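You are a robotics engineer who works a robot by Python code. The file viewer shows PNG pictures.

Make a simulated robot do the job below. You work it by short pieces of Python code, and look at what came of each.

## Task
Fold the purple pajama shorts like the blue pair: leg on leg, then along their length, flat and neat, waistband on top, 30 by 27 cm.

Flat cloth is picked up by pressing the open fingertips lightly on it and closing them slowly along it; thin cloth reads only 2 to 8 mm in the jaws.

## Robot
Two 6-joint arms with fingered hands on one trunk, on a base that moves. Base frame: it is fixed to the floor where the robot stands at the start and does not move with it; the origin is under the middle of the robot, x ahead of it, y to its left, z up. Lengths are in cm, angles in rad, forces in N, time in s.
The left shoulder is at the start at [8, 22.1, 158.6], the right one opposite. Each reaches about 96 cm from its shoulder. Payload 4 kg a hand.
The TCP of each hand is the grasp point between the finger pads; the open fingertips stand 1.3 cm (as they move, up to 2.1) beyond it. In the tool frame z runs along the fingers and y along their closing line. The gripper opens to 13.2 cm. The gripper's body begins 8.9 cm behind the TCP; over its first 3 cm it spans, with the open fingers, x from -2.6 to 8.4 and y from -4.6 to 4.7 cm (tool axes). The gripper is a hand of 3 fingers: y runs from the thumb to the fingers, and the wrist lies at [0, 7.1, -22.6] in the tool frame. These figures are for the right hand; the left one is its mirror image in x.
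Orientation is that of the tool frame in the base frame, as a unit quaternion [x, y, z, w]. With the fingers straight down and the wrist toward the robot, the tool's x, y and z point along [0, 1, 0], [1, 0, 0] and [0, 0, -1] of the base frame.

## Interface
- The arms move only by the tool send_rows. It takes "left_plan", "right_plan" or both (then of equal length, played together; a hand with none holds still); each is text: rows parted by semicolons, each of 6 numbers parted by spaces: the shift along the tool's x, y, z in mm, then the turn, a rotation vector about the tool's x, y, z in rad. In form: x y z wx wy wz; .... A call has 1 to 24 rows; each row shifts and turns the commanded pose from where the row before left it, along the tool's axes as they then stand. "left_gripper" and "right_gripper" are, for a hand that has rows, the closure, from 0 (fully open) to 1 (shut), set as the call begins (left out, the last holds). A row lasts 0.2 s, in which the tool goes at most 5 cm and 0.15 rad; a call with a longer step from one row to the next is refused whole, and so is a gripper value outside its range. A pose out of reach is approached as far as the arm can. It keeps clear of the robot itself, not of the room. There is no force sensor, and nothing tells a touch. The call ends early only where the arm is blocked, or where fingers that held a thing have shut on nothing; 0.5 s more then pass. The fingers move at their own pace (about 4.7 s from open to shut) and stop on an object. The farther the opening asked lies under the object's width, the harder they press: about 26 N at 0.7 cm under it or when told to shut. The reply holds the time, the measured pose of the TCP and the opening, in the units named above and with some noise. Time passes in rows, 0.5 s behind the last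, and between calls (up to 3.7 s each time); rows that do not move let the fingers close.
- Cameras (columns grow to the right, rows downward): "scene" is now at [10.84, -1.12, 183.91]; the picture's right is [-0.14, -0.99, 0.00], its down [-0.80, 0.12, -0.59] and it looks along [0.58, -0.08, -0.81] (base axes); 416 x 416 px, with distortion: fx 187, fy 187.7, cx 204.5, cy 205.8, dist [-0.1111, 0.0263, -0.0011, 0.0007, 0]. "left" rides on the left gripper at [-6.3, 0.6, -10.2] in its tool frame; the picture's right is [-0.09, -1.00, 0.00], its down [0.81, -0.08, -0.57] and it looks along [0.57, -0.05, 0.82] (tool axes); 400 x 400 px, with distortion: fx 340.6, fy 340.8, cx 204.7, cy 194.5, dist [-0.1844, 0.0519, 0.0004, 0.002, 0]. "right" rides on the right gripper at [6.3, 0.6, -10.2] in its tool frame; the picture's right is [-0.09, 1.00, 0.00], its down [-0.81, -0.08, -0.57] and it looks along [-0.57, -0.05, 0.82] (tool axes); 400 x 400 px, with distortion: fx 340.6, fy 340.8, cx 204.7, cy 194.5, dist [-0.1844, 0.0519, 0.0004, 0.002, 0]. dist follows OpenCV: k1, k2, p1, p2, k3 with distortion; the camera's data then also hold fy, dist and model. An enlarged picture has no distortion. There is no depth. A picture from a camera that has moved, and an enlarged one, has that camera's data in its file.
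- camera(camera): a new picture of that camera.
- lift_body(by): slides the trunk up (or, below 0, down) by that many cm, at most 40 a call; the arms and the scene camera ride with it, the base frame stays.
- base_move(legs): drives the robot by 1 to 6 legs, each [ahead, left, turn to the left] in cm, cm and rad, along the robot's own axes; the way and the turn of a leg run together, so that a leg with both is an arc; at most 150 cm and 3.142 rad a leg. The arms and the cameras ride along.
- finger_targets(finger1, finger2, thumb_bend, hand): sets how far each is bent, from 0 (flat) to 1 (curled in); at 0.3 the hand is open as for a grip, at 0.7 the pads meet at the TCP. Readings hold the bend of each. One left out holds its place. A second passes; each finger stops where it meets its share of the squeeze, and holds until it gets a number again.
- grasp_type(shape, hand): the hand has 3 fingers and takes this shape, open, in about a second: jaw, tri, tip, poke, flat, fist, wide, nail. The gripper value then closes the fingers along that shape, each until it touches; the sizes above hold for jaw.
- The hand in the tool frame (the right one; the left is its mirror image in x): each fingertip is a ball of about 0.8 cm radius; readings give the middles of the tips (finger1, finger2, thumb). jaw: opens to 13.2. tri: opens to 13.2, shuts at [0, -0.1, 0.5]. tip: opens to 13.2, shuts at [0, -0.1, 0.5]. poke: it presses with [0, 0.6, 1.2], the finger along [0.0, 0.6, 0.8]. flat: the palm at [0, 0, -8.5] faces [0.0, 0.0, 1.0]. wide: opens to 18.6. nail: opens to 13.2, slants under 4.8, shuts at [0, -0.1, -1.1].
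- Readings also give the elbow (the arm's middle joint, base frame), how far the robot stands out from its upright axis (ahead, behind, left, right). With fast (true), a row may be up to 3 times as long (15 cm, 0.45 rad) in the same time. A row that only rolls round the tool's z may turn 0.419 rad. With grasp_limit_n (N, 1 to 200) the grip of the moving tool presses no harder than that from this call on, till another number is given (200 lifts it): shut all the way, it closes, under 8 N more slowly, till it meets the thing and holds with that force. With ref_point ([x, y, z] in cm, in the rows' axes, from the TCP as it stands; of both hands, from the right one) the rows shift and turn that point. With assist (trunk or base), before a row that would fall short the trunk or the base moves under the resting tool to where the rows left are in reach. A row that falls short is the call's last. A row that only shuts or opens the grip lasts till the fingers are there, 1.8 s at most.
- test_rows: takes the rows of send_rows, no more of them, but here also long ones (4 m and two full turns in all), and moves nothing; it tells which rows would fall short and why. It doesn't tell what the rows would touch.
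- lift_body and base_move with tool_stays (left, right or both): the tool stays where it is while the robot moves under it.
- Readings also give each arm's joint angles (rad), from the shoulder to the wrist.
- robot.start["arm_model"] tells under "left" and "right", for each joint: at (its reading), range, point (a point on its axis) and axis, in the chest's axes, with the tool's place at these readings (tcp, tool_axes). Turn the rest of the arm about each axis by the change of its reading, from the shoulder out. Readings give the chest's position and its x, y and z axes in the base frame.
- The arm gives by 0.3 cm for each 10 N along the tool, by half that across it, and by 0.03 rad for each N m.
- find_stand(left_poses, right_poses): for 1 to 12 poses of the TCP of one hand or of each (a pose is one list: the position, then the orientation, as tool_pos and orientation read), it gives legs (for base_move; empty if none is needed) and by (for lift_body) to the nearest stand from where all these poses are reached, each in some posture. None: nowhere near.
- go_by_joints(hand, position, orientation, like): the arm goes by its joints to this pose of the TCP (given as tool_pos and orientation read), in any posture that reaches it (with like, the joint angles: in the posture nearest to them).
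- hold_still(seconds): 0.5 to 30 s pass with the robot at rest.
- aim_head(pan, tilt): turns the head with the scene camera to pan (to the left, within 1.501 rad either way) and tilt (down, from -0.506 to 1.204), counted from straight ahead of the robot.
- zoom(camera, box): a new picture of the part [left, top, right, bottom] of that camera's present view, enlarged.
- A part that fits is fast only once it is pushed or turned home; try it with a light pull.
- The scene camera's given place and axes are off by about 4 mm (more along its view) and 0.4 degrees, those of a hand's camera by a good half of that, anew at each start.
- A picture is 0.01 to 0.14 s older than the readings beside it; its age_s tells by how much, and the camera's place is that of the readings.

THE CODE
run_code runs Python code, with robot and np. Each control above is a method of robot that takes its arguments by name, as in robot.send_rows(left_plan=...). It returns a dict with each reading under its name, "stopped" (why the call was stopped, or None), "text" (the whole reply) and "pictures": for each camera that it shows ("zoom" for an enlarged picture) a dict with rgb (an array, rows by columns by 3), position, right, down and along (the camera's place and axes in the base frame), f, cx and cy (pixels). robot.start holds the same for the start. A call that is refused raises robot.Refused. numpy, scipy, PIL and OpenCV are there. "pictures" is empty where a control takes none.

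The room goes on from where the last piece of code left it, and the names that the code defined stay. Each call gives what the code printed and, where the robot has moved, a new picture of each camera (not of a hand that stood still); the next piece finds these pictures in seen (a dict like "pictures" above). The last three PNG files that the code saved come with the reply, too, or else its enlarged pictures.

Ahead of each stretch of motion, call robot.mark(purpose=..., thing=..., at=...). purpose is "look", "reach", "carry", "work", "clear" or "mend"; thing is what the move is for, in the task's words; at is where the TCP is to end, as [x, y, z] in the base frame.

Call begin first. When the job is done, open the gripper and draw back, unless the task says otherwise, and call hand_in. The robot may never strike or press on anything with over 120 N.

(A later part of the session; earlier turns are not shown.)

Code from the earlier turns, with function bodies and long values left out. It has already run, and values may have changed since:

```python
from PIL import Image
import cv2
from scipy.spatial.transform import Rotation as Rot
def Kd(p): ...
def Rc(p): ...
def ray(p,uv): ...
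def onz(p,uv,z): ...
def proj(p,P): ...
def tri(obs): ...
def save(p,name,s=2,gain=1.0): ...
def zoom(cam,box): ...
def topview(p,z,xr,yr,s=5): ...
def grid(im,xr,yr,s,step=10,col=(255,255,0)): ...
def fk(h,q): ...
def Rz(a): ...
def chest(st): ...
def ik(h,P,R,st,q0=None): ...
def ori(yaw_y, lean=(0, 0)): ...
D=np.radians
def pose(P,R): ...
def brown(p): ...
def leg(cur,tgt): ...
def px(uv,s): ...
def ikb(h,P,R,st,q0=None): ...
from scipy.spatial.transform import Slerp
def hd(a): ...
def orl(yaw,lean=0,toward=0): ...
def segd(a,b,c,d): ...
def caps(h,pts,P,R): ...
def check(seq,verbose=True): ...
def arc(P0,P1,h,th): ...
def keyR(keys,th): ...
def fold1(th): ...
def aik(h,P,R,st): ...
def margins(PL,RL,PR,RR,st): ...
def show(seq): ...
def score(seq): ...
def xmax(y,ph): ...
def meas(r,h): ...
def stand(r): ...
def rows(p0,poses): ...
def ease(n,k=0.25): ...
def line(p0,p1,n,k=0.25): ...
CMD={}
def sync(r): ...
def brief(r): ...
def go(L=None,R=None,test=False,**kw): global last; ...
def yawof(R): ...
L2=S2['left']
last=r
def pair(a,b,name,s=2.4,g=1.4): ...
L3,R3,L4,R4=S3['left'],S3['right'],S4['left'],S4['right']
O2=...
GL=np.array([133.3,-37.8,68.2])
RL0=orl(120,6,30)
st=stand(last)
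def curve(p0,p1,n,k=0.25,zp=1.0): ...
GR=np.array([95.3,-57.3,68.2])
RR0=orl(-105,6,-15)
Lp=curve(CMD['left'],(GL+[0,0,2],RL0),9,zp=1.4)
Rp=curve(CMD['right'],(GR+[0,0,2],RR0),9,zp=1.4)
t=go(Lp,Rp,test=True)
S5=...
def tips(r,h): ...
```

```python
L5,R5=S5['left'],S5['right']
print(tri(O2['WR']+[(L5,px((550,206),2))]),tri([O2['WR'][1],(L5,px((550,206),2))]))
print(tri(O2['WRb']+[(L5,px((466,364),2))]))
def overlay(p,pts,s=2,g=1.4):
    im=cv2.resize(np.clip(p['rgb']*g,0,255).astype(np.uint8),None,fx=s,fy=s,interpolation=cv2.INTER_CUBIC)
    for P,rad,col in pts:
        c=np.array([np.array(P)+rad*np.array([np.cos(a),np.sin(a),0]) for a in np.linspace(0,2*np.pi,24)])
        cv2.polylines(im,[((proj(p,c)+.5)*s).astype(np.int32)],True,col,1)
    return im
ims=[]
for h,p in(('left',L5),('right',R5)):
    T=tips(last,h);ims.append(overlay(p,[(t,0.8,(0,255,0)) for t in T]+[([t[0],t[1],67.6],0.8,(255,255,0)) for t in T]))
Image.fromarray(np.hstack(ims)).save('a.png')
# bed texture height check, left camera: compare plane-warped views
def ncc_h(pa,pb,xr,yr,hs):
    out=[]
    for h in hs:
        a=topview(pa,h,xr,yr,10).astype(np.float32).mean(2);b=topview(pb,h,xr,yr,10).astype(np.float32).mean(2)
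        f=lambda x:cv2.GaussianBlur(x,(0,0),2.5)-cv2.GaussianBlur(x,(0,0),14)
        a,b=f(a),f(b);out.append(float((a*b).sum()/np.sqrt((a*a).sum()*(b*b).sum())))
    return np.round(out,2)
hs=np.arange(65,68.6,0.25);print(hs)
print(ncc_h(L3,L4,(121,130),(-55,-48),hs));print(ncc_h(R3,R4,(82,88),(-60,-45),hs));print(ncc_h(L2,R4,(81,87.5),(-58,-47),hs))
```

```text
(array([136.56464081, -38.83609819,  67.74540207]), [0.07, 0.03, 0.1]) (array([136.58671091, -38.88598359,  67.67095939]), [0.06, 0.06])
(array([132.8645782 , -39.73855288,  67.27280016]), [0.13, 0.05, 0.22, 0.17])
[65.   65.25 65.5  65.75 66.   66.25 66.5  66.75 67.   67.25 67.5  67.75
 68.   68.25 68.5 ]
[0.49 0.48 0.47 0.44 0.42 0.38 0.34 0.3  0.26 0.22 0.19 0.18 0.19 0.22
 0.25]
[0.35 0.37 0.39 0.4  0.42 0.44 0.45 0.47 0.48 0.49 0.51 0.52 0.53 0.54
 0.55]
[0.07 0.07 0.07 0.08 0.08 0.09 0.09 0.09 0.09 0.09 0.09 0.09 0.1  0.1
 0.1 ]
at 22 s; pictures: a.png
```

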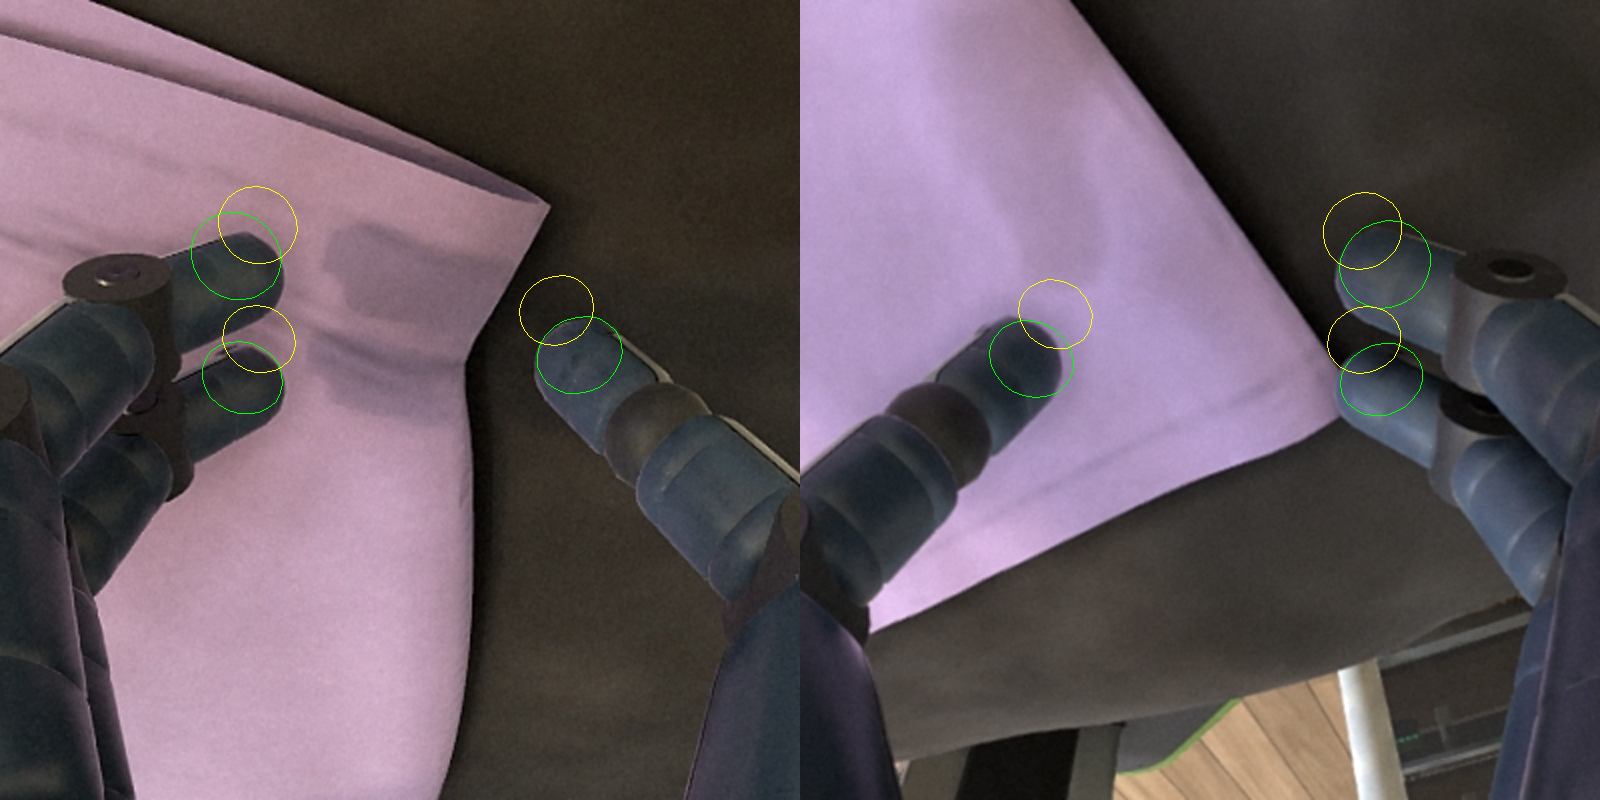

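```python
GR=np.array([96.0,-57.1,68.2])
r=go(line(CMD['left'],(GL,RL0),4),line(CMD['right'],(GR,RR0),4))
print(tips(last,'left').round(2),tips(last,'right').round(2))
def hands(name='a.png'):
    S={c:robot.camera(camera=c)['pictures'][c] for c in('left','right')};pair(S['left'],S['right'],name,2,1.4);return S
S6=hands()
```

```text
t 23.2 stopped None stand (41.87, -17.5, -0.91, 113.09)
  left [133.33 -37.78  68.24] err [0.03 0.02 0.04] [-0.002  0.001  0.005] open 4.43 [[-1.27, 3.11, 0.62], [1.2, 3.08, 0.5], [0.0, -3.21, 0.34]] [0.56, 0.56, 0.57] [0.56, 0.962, 0.0, 0.609, 0.436, -0.993, 2.272]
  right [ 95.97 -57.25  68.12] err [-0.03 -0.15 -0.08] [-0.    -0.    -0.001] open 4.86 [[1.24, 3.14, 0.52], [-1.21, 3.19, 0.55], [0.01, -3.36, 0.33]] [0.56, 0.56, 0.55] [-0.508, 0.967, 0.0, 0.595, 0.703, -1.566, 1.395]
[[132.91 -34.43  67.75]
 [130.79 -35.7   67.62]
 [134.98 -40.53  67.91]] [[ 96.4  -60.62  67.73]
 [ 94.03 -60.03  67.45]
 [ 96.89 -54.02  67.79]]
at 23 s; pictures: scene, right, left, a.png
```

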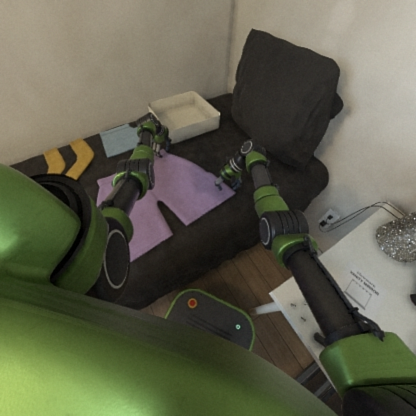

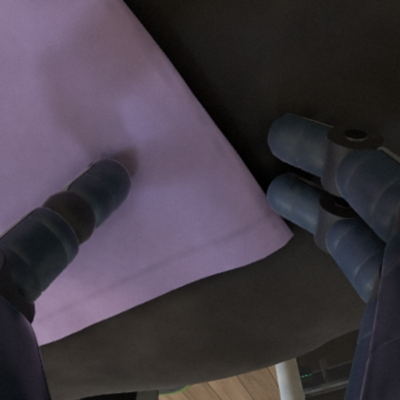

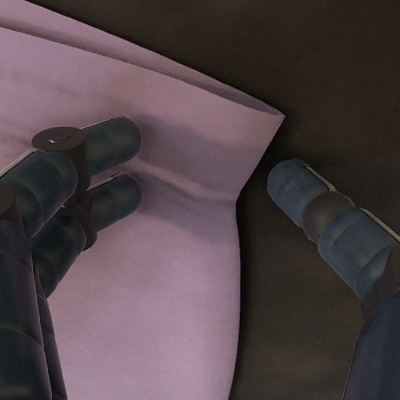

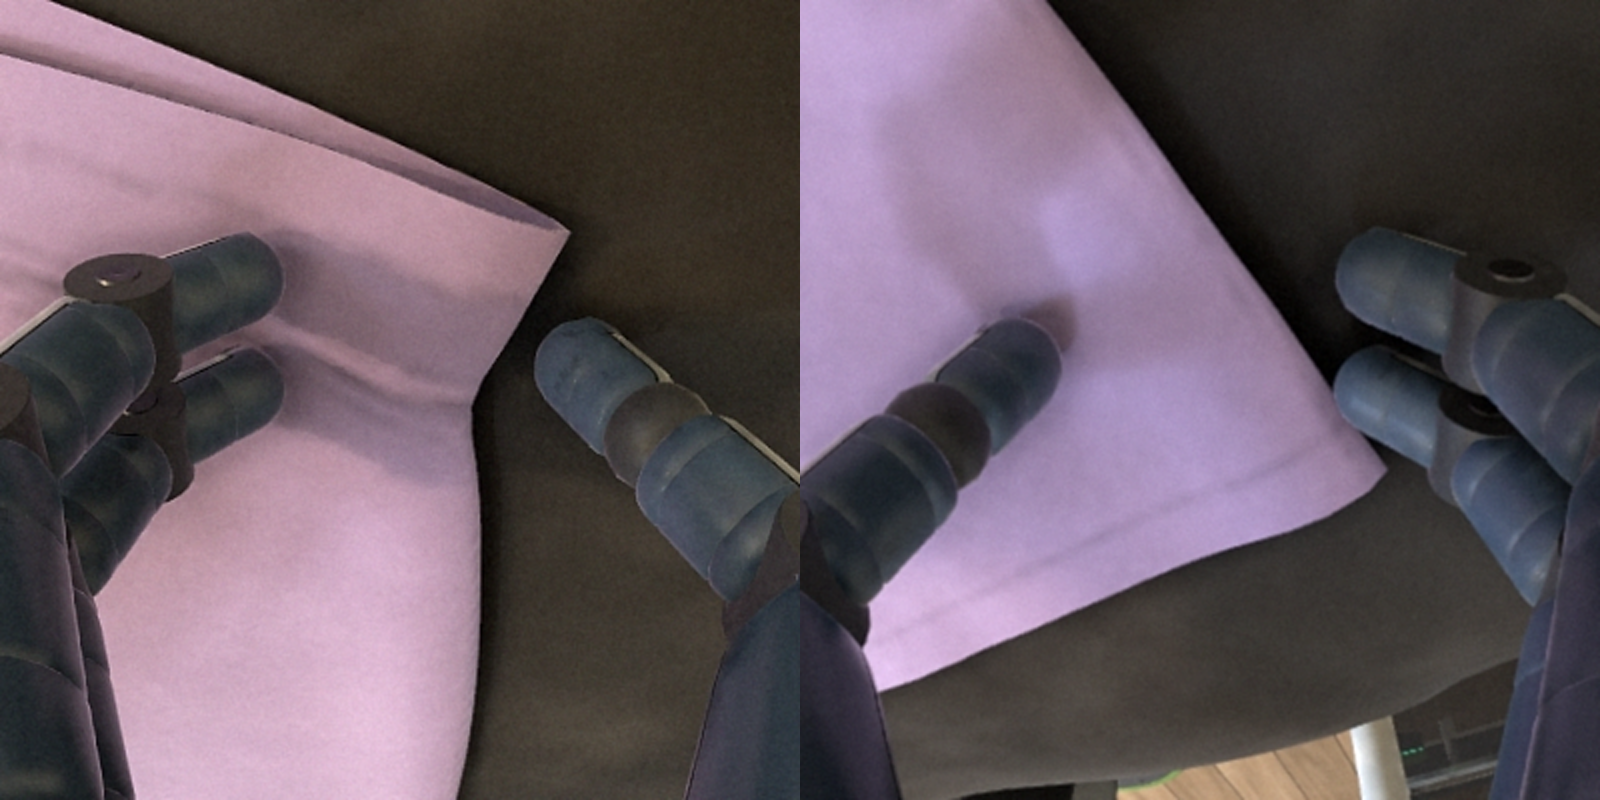

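```python
GL2=GL+[0,0,-0.4];GR2=GR+[0,0,-0.5];RL1=Rot.from_rotvec(np.cross([0,0,-1],hd(120))*D(1.5)).as_matrix()@RL0
print(aik('left',GL2,RL1,st)[1])
r=go(line(CMD['left'],(GL2,RL1),2),line(CMD['right'],(GR2,RR0),2))
print(tips(last,'left').round(2),tips(last,'right').round(2))
S7=hands()
```

```text
0.6186493998019387
t 24.2 stopped None stand (41.87, -17.5, -0.91, 113.09)
  left [133.32 -37.78  68.09] err [0.02 0.02 0.29] [-0.002  0.004  0.003] open 4.48 [[-1.26, 2.94, 0.59], [1.21, 3.01, 0.52], [0.0, -3.21, 0.34]] [0.56, 0.57, 0.56] [0.555, 1.007, 0.0, 0.52, 0.422, -0.972, 2.267]
  right [ 96.   -57.2   68.05] err [ 0.   -0.1   0.35] [-0.    -0.    -0.001] open 4.89 [[1.24, 3.14, 0.52], [-1.23, 3.23, 0.44], [0.01, -3.36, 0.33]] [0.56, 0.55, 0.55] [-0.51, 0.976, 0.0, 0.572, 0.703, -1.557, 1.388]
[[132.97 -34.57  67.71]
 [130.8  -35.74  67.53]
 [134.96 -40.53  67.67]] [[ 96.43 -60.57  67.66]
 [ 94.02 -60.01  67.48]
 [ 96.92 -53.97  67.72]]
at 24 s; pictures: scene, a.png
```

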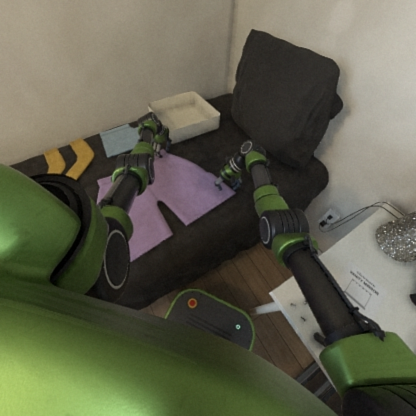

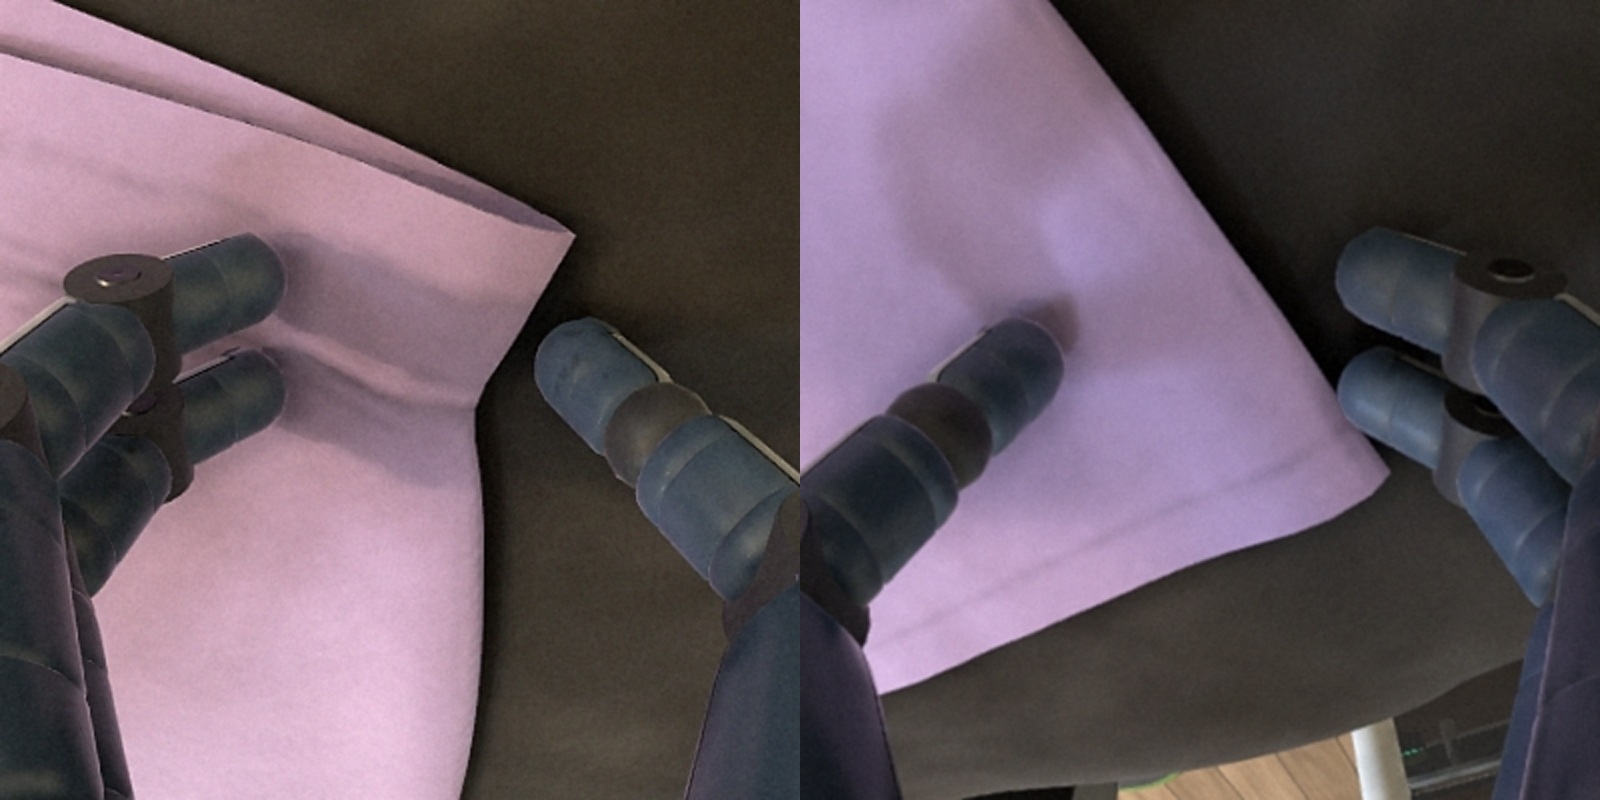

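```python
robot.mark(purpose='work',thing='pinch the side edge of the purple pajama shorts',at=(GL2+1.3*hd(120)).tolist())
def closerows(p,shift,dz,n=8):
    return [(p[0]+shift*min(1,(i+1)/(n-1))+np.array([0,0,dz*min(1,(i+1)/2)]),p[1]) for i in range(n)]
Lp=closerows(CMD['left'],1.3*hd(120),0.1);Rp=closerows(CMD['right'],1.4*hd(75),0.15)
Lp+=[Lp[-1]];Rp+=[Rp[-1]]
r=go(Lp,Rp,left_gripper=1,right_gripper=1)
print(tips(last,'left').round(2),tips(last,'right').round(2))
S8=hands()
```

```text
t 26.6 stopped None stand (41.87, -17.5, -0.91, 113.08)
  left [132.68 -36.62  68.12] err [0.03 0.05 0.22] [-0.003  0.001  0.007] open 0.81 [[-1.25, 0.83, 0.56], [1.16, 2.42, 0.4], [0.0, -0.97, 0.4]] [0.7, 0.6, 0.7] [0.567, 0.93, 0.0, 0.67, 0.412, -1.042, 2.29]
  right [ 96.4  -55.99  68.05] err [ 0.04 -0.24  0.2 ] [-0.006  0.003 -0.002] open 3.4 [[1.25, 0.16, 0.48], [-1.2, 3.92, 0.52], [-0.03, -2.85, 0.37]] [0.73, 0.51, 0.57] [-0.531, 0.965, 0.0, 0.595, 0.696, -1.552, 1.412]
[[133.38 -35.24  67.71]
 [130.49 -35.08  67.66]
 [133.2  -37.43  67.7 ]] [[ 97.61 -56.48  67.7 ]
 [ 94.28 -59.48  67.43]
 [ 97.15 -53.24  67.66]]
at 27 s; pictures: scene, right, left, a.png
```

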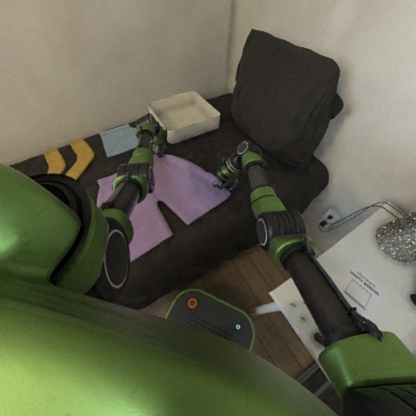

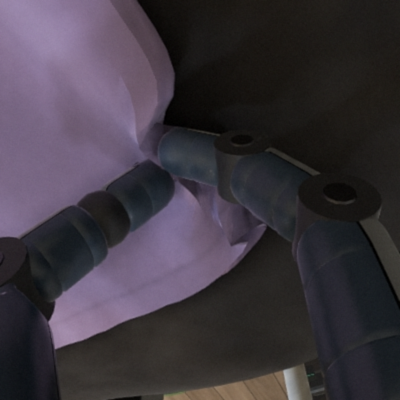

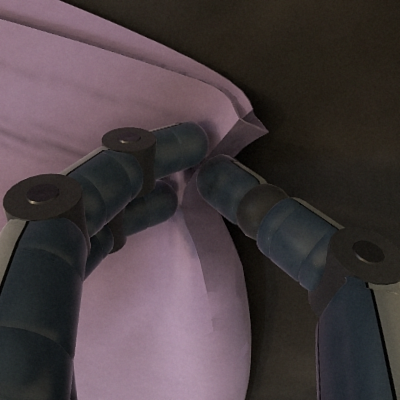

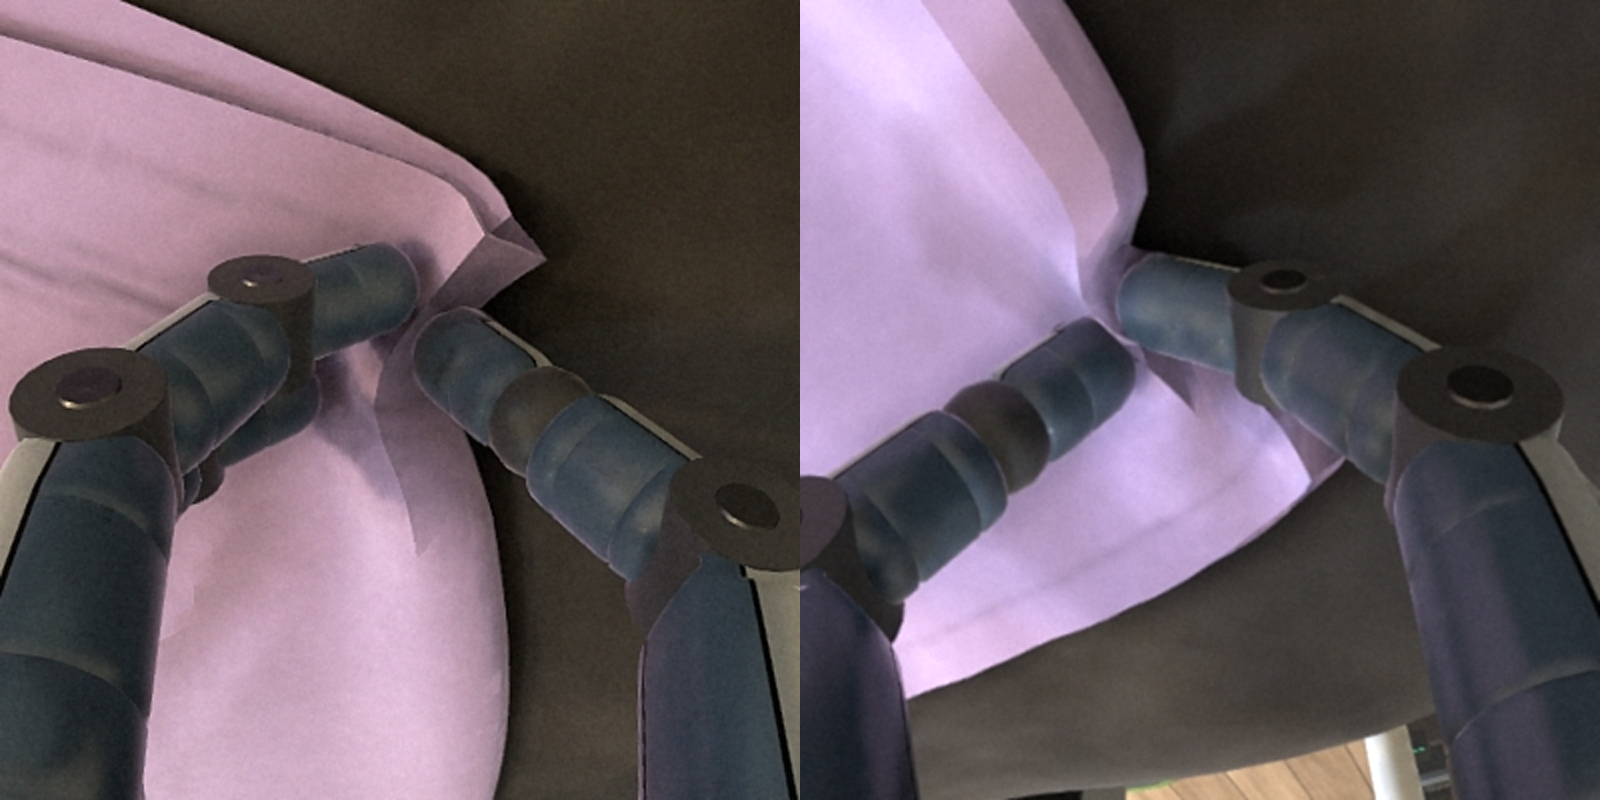

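```python
Lp=closerows(CMD['left'],0*hd(120),0.33,5);Rp=closerows(CMD['right'],1.0*hd(75),0.3,5)
Lp+=[Lp[-1]];Rp+=[Rp[-1]]
r=go(Lp,Rp,left_gripper=1,right_gripper=1)
print(tips(last,'left').round(2),tips(last,'right').round(2))
S9=hands()
```

```text
t 29.3 stopped None stand (41.87, -17.5, -0.91, 113.08)
  left [132.69 -36.68  68.14] err [ 0.04 -0.01 -0.09] [-0.002  0.004  0.005] open 0.57 [[-1.25, 0.83, 0.56], [1.15, 1.48, 0.16], [-0.01, -0.49, 0.19]] [0.7, 0.67, 0.73] [0.567, 0.929, 0.0, 0.677, 0.41, -1.047, 2.292]
  right [ 96.68 -54.96  68.2 ] err [ 0.06 -0.18  0.05] [-0.002  0.    -0.001] open 0.89 [[1.15, -0.04, 0.53], [-1.22, 0.72, 0.03], [-0.03, -0.77, 0.02]] [0.73, 0.72, 0.67] [-0.545, 0.951, 0.0, 0.628, 0.703, -1.555, 1.433]
[[133.39 -35.3   67.73]
 [130.97 -35.96  67.91]
 [132.96 -37.08  67.94]] [[ 97.85 -55.23  67.79]
 [ 95.32 -55.34  68.04]
 [ 96.85 -54.21  68.18]]
at 29 s; pictures: scene, right, a.png
```

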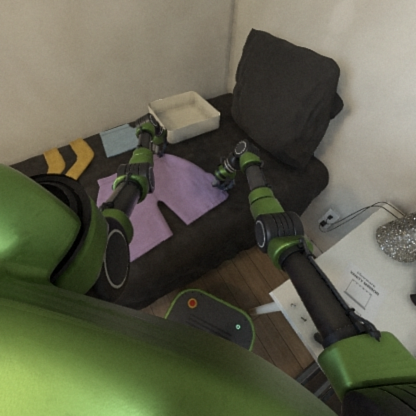

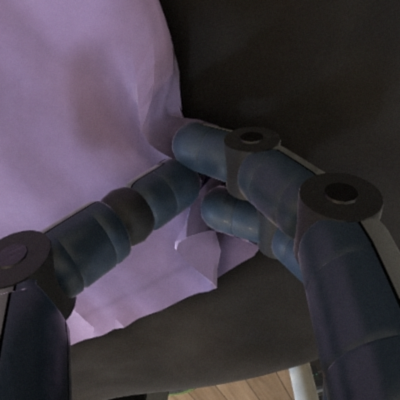

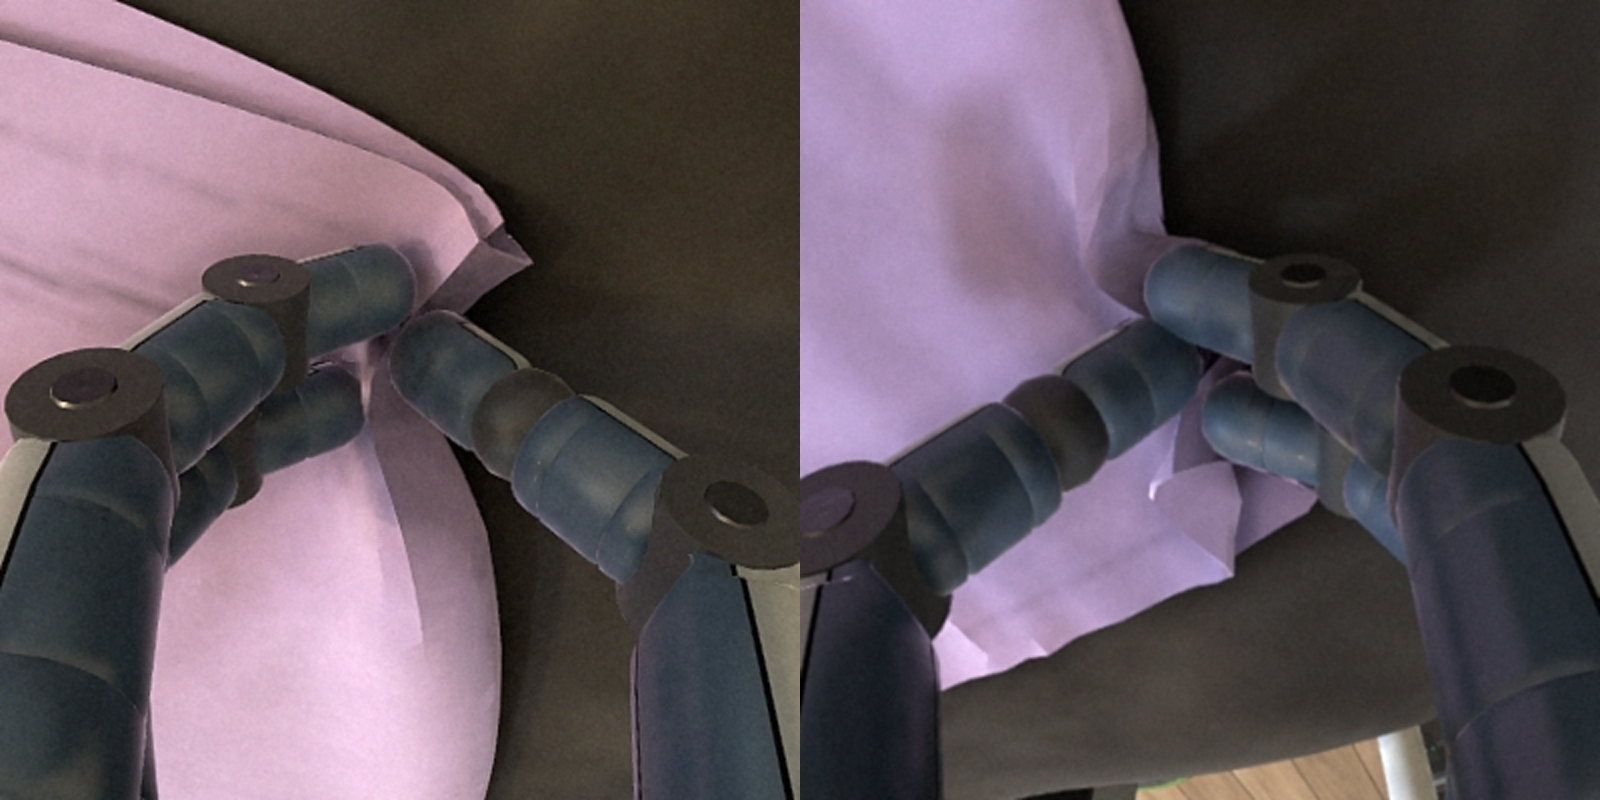

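```python
U=hd(10.7);V=hd(100.7);O0=np.array([104.3,-24.9,0.])
def ab(P): d=np.array(P,float)[:2]-O0[:2];return np.array([d@U[:2],d@V[:2]])
def W(a,b,z): return O0+a*U+b*V+np.array([0,0,z])
PL0=CMD['left'][0].copy();PR0=CMD['right'][0].copy();print(ab(PL0),ab(PR0))
aL,bL=ab(PL0);aR,bR=ab(PR0)
KL=[(0,RL1),(90,orl(110,22,-30)),(180,orl(100,36,-65))]
KR=[(0,RR0),(90,orl(-112,33,10)),(180,orl(-97,40,-40))]
def fold1(th):
    return arc(PL0,W(aL,-bL-0.5,69.8),13.6,D(th)),keyR(KL,th),arc(PR0,W(aR,-bR-0.5,69.8),24.2,D(th)),keyR(KR,th)
st=stand(last)
show([(*fold1(t),st) for t in (0,15,30,45,60,75,90,100)])
B=(40.6,16,-0.91,113.1)
show([(*fold1(95),(41.2,y,-0.91,113.1)) for y in(-5,5)]+[(*fold1(t),B) for t in (95,110,125,140,160,180)])
def seg(t0,t1,n,k=0.25):
    ps=[fold1(min(t1,t0+(t1-t0)*s)) for s in ease(n,k)];return [(p[0],p[1]) for p in ps],[(p[2],p[3]) for p in ps]
t=go(*seg(0,95,18),test=True)
robot.mark(purpose='work',thing='fold the right leg of the purple pajama shorts onto the left',at=fold1(180)[2].tolist())
r=go(*seg(0,35,8,0.35))
print(tips(last,'left').round(2),tips(last,'right').round(2))
S10=hands();Zs=zoom('scene',[85,110,265,290]);save(Zs,'b.png',2.4,1.2)
```

```text
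[ 25.67100305 -16.83309568] [-13.09336942 -27.93651429]
L r1.7 j0.72 [ 0.6  0.9  0.6  0.4 -1.   2.3] [ 95. -21.  94.] |R r1.1 j0.48 [-0.6  1.   0.6  0.7 -1.5  1.4] [ 61. -49.  95.] gap 24 tr 7
L r4.0 j0.72 [ 0.6  0.9  0.9  0.4 -1.1  2.3] [ 94. -20.  92.] |R r4.6 j0.34 [-0.5  0.9  0.9  0.8 -1.7  1.6] [ 59. -48.  92.] gap 23 tr 6
L r6.5 j0.74 [ 0.6  0.8  1.1  0.5 -1.2  2.3] [ 93. -19.  90.] |R r8.6 j0.27 [-0.6  0.8  1.2  0.8 -1.7  1.7] [ 58. -47.  90.] gap 21 tr 6
L r9.1 j0.68 [ 0.7  0.8  1.2  0.5 -1.3  2.2] [ 92. -17.  89.] |R r12.8 j0.25 [-0.6  0.8  1.4  0.9 -1.8  1.8] [ 57. -46.  89.] gap 20 tr 5
L r11.5 j0.60 [ 0.7  0.7  1.4  0.6 -1.4  2.2] [ 92. -15.  87.] |R r17.1 j0.28 [-0.7  0.7  1.6  0.8 -1.7  2. ] [ 57. -43.  88.] gap 17 tr 5
L r13.6 j0.54 [ 0.8  0.7  1.5  0.7 -1.5  2.1] [ 91. -12.  86.] |R r21.0 j0.34 [-0.8  0.7  1.8  0.8 -1.7  2.1] [ 56. -40.  86.] gap 14 tr 3
L r15.0 j0.50 [ 0.9  0.6  1.5  0.8 -1.5  2.1] [ 90. -10.  85.] |R r24.1 j0.43 [-0.9  0.6  1.9  0.7 -1.6  2.2] [ 54. -37.  85.] gap 9 tr 2
L r15.0 j0.46 [ 1.   0.6  1.5  0.9 -1.5  2. ] [89. -8. 85.] |R r24.3 j0.41 [-1.1  0.6  1.9  0.6 -1.6  2.2] [ 54. -34.  85.] gap 5 tr -0
L r13.6 j0.63 [ 0.7  0.7  1.5  0.7 -1.4  2.1] [90. -2. 86.] |R r23.1 j0.33 [-0.7  0.6  1.9  0.8 -1.7  2. ] [ 54. -29.  85.] gap 15 tr 4
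L r11.1 j0.76 [ 0.6  0.7  1.3  0.6 -1.2  2.2] [90.  3. 88.] |R r20.4 j0.27 [-0.5  0.7  1.8  1.  -1.7  1.9] [ 54. -24.  87.] gap 20 tr 6
L r6.1 j0.73 [ 0.4  0.9  1.   0.5 -1.   2.3] [91.  8. 93.] |R r15.1 j0.23 [-0.4  0.8  1.5  1.1 -1.8  1.8] [ 53. -19.  90.] gap 22 tr 8
L r8.6 j0.79 [ 0.5  0.8  1.2  0.7 -1.1  2.2] [90. 11. 90.] |R r19.9 j0.21 [-0.5  0.7  1.7  0.9 -1.8  1.8] [ 53. -15.  87.] gap 19 tr 7
L r10.2 j0.84 [ 0.6  0.7  1.3  0.8 -1.2  2.1] [89. 14. 87.] |R r23.3 j0.21 [-0.6  0.6  1.9  0.8 -1.8  1.8] [ 51. -10.  84.] gap 16 tr 5
L r10.7 j0.82 [ 0.6  0.6  1.3  0.9 -1.2  2. ] [88. 16. 85.] |R r24.9 j0.26 [-0.8  0.5  1.9  0.6 -1.8  1.8] [49. -6. 82.] gap 11 tr 3
L r9.8 j0.81 [ 0.7  0.6  1.3  1.1 -1.2  1.9] [86. 18. 84.] |R r24.0 j0.39 [-1.   0.4  1.9  0.4 -1.6  1.7] [45. -3. 79.] gap 7 tr 1
L r7.2 j0.81 [ 0.7  0.6  1.1  1.2 -1.2  1.7] [86. 19. 84.] |R r20.4 j0.58 [-1.   0.3  1.8  0.2 -1.4  1.7] [42. -2. 78.] gap 5 tr 0
every row is in reach
left fingertips at the last pose, as now bent (base frame): [[130.3, -17.9, 82.0], [127.8, -18.1, 81.6], [129.5, -19.5, 82.4]]
right fingertips at the last pose, as now bent (base frame): [[92.4, -25.7, 93.2], [90.0, -25.5, 92.3], [91.4, -24.5, 93.3]]
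t 32.1 stopped None stand (41.87, -17.5, -0.91, 113.07)
  left [132.17 -33.71  75.99] err [ 0.08  0.02 -0.18] [0.002 0.001 0.   ] open 0.54 [[-1.25, 0.83, 0.56], [1.12, 1.43, 0.19], [-0.03, -0.38, 0.17]] [0.7, 0.68, 0.73] [0.635, 0.789, 0.0, 1.14, 0.503, -1.281, 2.257]
  right [ 95.69 -49.94  82.07] err [-0.   -0.08 -0.11] [-0.001  0.002 -0.004] open 0.95 [[1.15, -0.04, 0.53], [-1.15, 1.52, 0.29], [-0.03, -0.84, 0.11]] [0.73, 0.67, 0.67] [-0.574, 0.787, 0.0, 1.311, 0.831, -1.754, 1.765]
[[133.02 -32.43  75.55]
 [130.6  -32.93  75.49]
 [132.39 -34.04  75.86]] [[ 96.9  -50.25  81.86]
 [ 94.27 -51.02  81.33]
 [ 95.94 -49.13  82.05]]
at 32 s; pictures: scene, right, left, a.png, b.png
```

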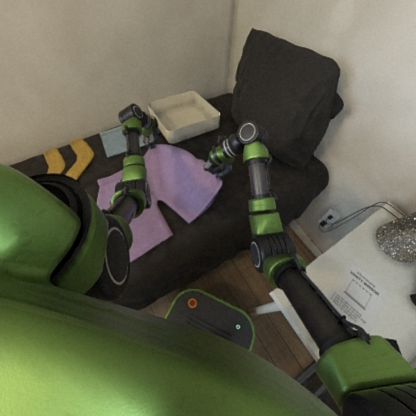

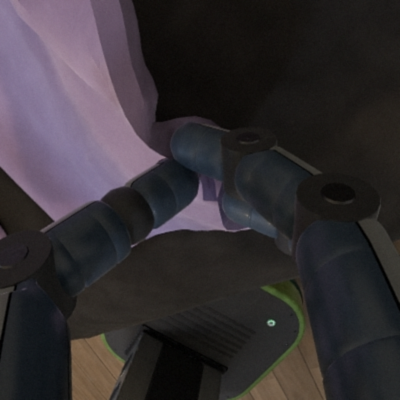

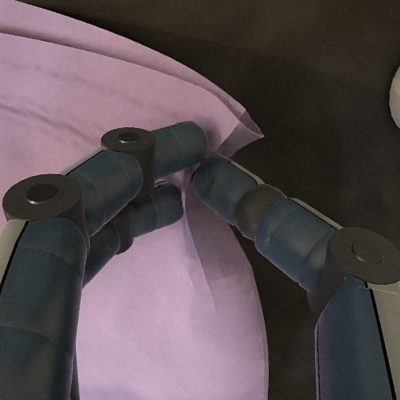

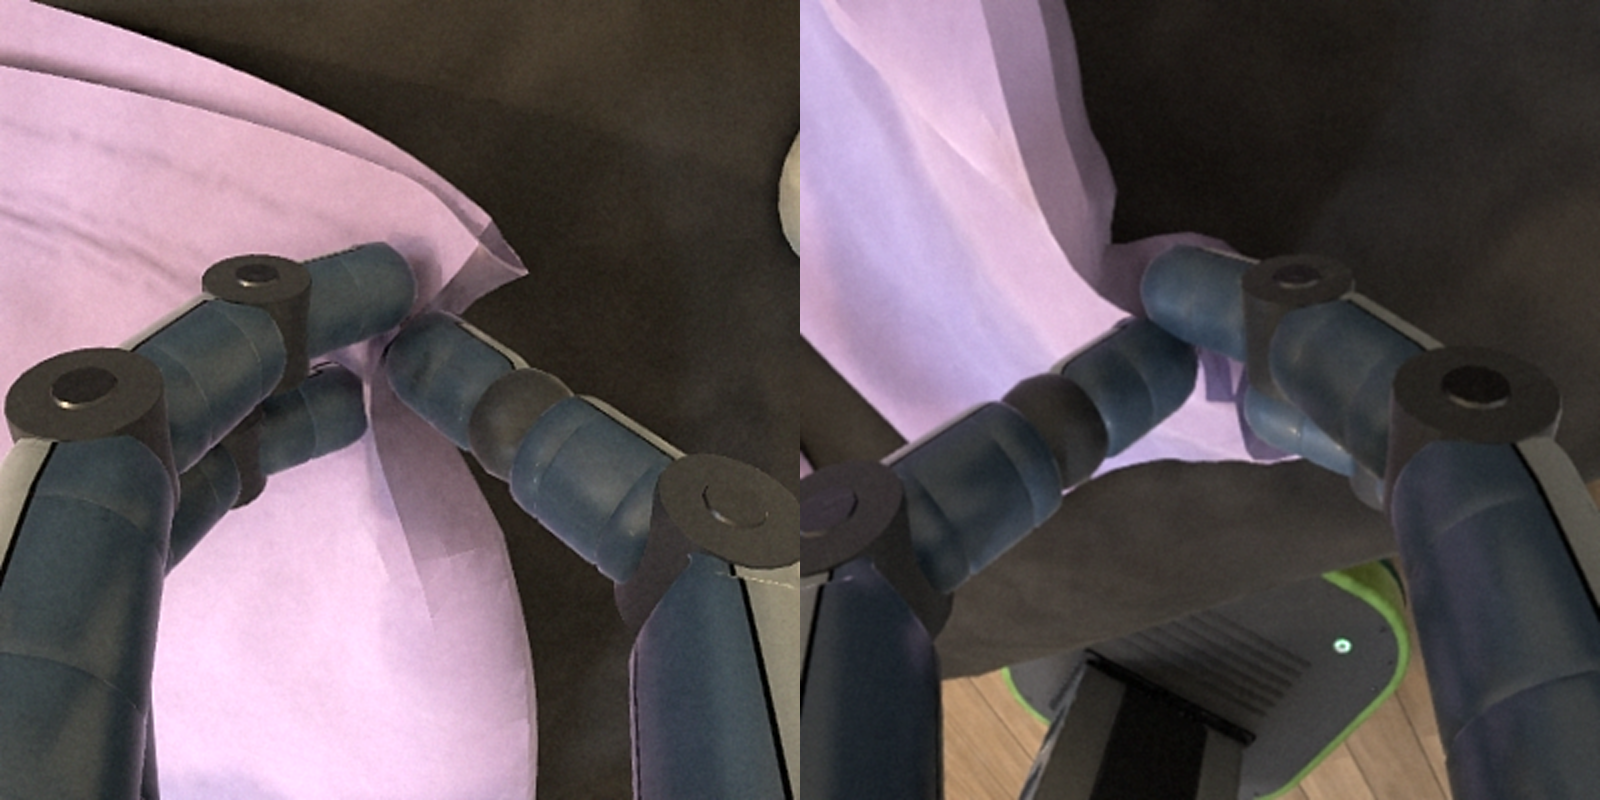

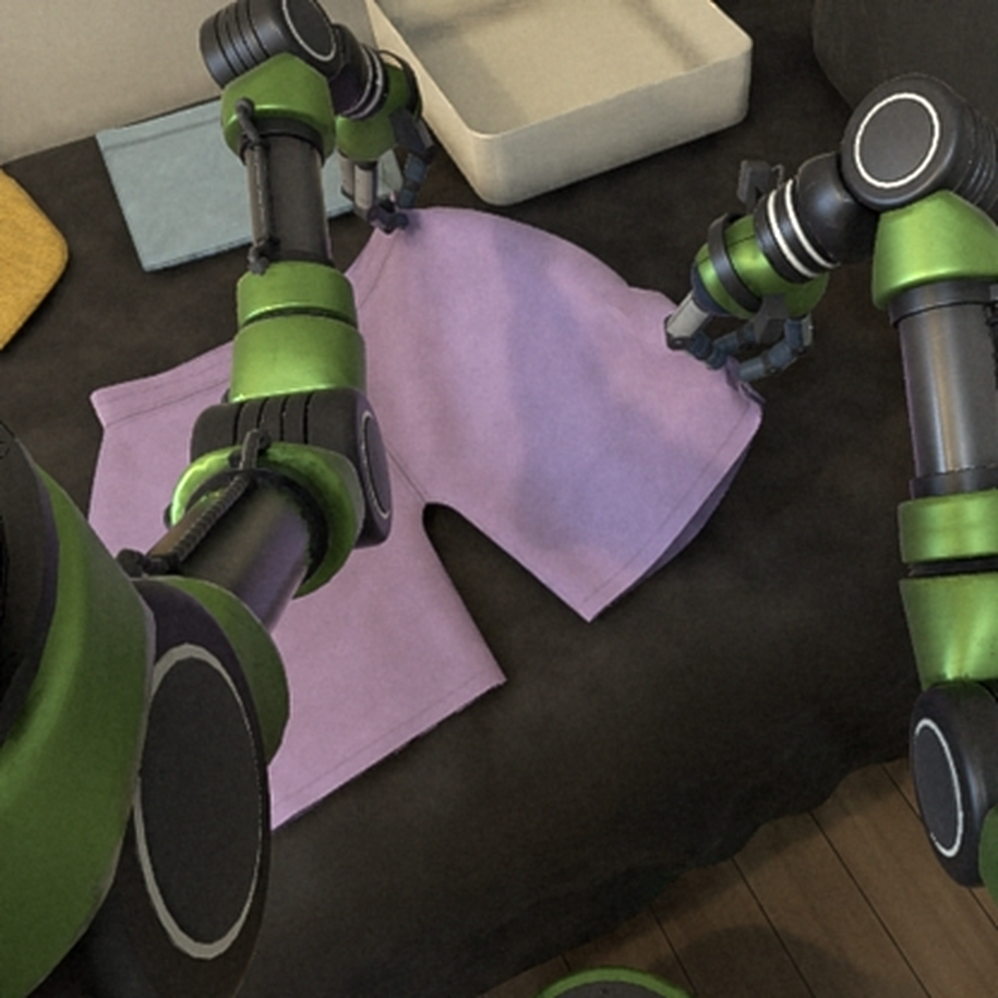

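```python
r=go(*seg(35,92,12,0.25))
S11=hands();Zs=zoom('scene',[75,100,255,280]);save(Zs,'b.png',2.4,1.2)
```

```text
t 35.0 stopped None stand (41.87, -17.5, -0.91, 113.07)
  left [129.48 -19.84  82.5 ] err [ 0.02 -0.03 -0.13] [-0.002  0.005  0.004] open 0.51 [[-1.25, 0.83, 0.56], [1.2, 1.37, 0.14], [-0.03, -0.38, 0.17]] [0.7, 0.68, 0.73] [0.923, 0.637, 0.0, 1.541, 0.841, -1.522, 2.065]
  right [ 91.47 -26.69  93.06] err [ 0.17 -0.06 -0.13] [-0.002  0.001 -0.006] open 0.95 [[1.15, -0.04, 0.53], [-1.15, 1.52, 0.29], [-0.03, -0.84, 0.11]] [0.73, 0.67, 0.67] [-0.958, 0.609, 0.0, 1.916, 0.661, -1.585, 2.168]
at 36 s; pictures: scene, right, left, a.png, b.png
```

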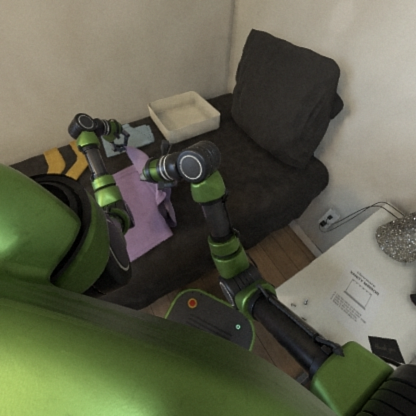

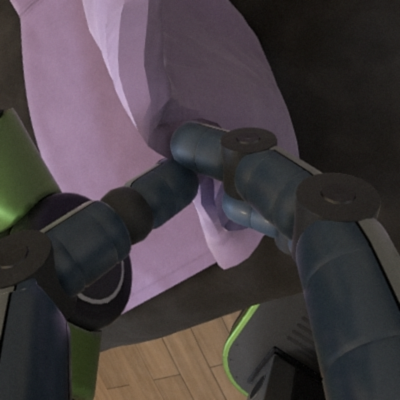

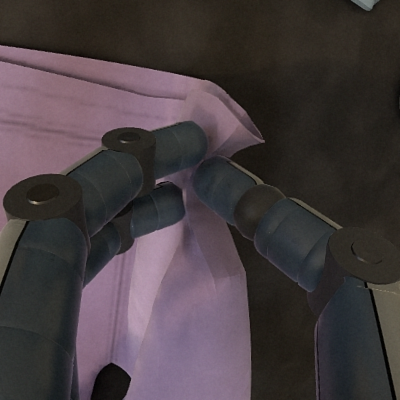

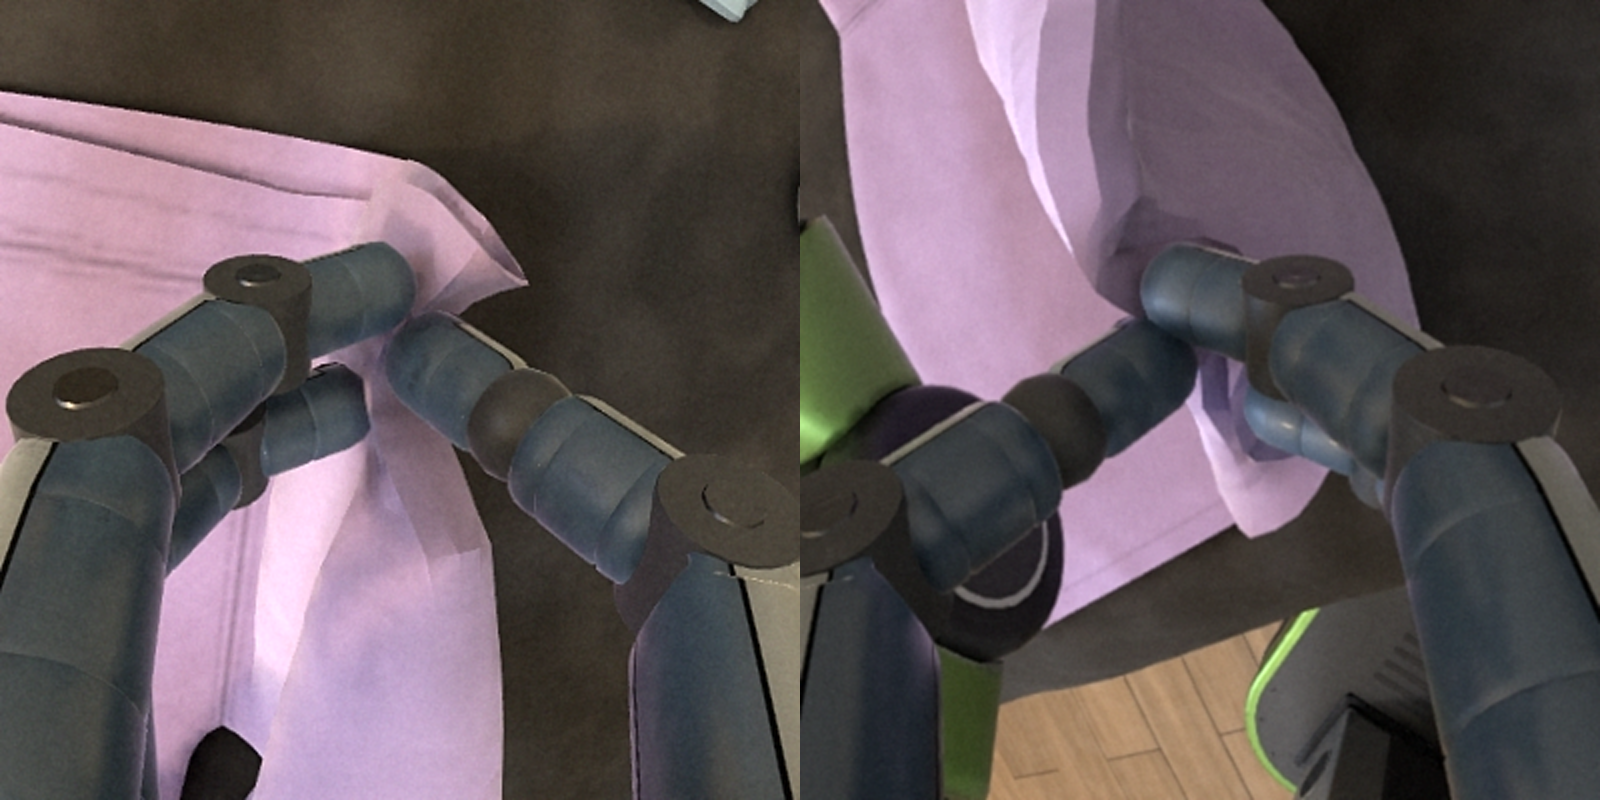

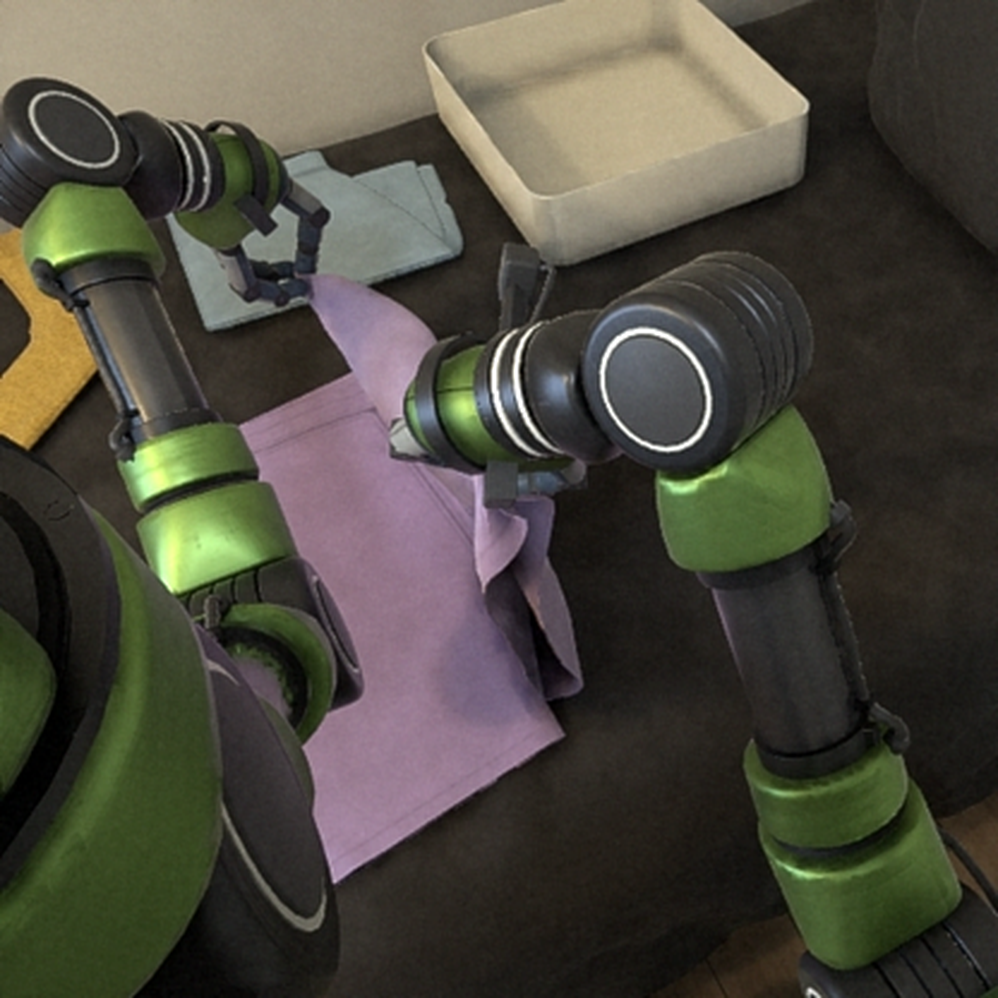

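```python
B=(38.8,17,-0.88,113.1)
show([(*fold1(t),B) for t in (92,110,125,140,160,180)])
lg=leg(last['robot x, y, heading'],B[:3]);print(lg)
r=robot.base_move(legs=[lg],tool_stays='both');brief(r);last=r
S12=hands();Zs=zoom('scene',[120,100,300,280]);save(Zs,'b.png',2.4,1.2)
```

```text
L r3.0 j0.78 [ 0.4  1.   0.8  0.6 -0.9  2.2] [91.  8. 97.] |R r12.6 j0.26 [-0.3  0.8  1.4  1.1 -1.8  1.7] [ 53. -20.  91.] gap 23 tr 9
L r6.1 j0.84 [ 0.4  0.9  1.   0.7 -1.1  2.2] [89. 12. 92.] |R r18.6 j0.22 [-0.5  0.7  1.7  0.9 -1.8  1.8] [ 52. -14.  87.] gap 19 tr 7
L r7.8 j0.90 [ 0.5  0.8  1.1  0.8 -1.1  2.1] [88. 15. 89.] |R r22.0 j0.22 [-0.6  0.6  1.8  0.8 -1.8  1.8] [ 51. -10.  85.] gap 16 tr 5
L r8.4 j0.87 [ 0.6  0.7  1.2  0.9 -1.1  2. ] [87. 17. 87.] |R r23.6 j0.27 [-0.8  0.5  1.9  0.6 -1.7  1.8] [48. -6. 82.] gap 12 tr 4
L r7.6 j0.86 [ 0.7  0.7  1.1  1.1 -1.2  1.8] [86. 19. 86.] |R r22.9 j0.40 [-0.9  0.4  1.9  0.4 -1.6  1.7] [44. -3. 80.] gap 8 tr 2
L r5.2 j0.85 [ 0.7  0.7  1.   1.3 -1.2  1.6] [86. 20. 86.] |R r19.4 j0.58 [-1.   0.3  1.7  0.2 -1.4  1.6] [41. -1. 78.] gap 7 tr 1
[-28.84, 19.19, 0.03]
t 45.0 stopped None stand (37.87, 17.05, -0.883, 113.07)
  left [128.99 -20.56  82.42] err [-0.47 -0.75 -0.21] [-0.002 -0.001 -0.008] open 0.51 [[-1.25, 0.83, 0.56], [1.2, 1.37, 0.14], [-0.03, -0.38, 0.17]] [0.7, 0.68, 0.73] [0.354, 1.021, 0.0, 0.801, 0.555, -0.935, 2.222]
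  right [ 90.89 -27.06  93.06] err [-0.41 -0.43 -0.13] [-0.004 -0.002 -0.017] open 0.95 [[1.15, -0.04, 0.53], [-1.15, 1.52, 0.29], [-0.03, -0.84, 0.11]] [0.73, 0.67, 0.67] [-0.314, 0.843, 0.0, 1.436, 1.079, -1.747, 1.719]
at 46 s; pictures: scene, right, left, a.png, b.png
```

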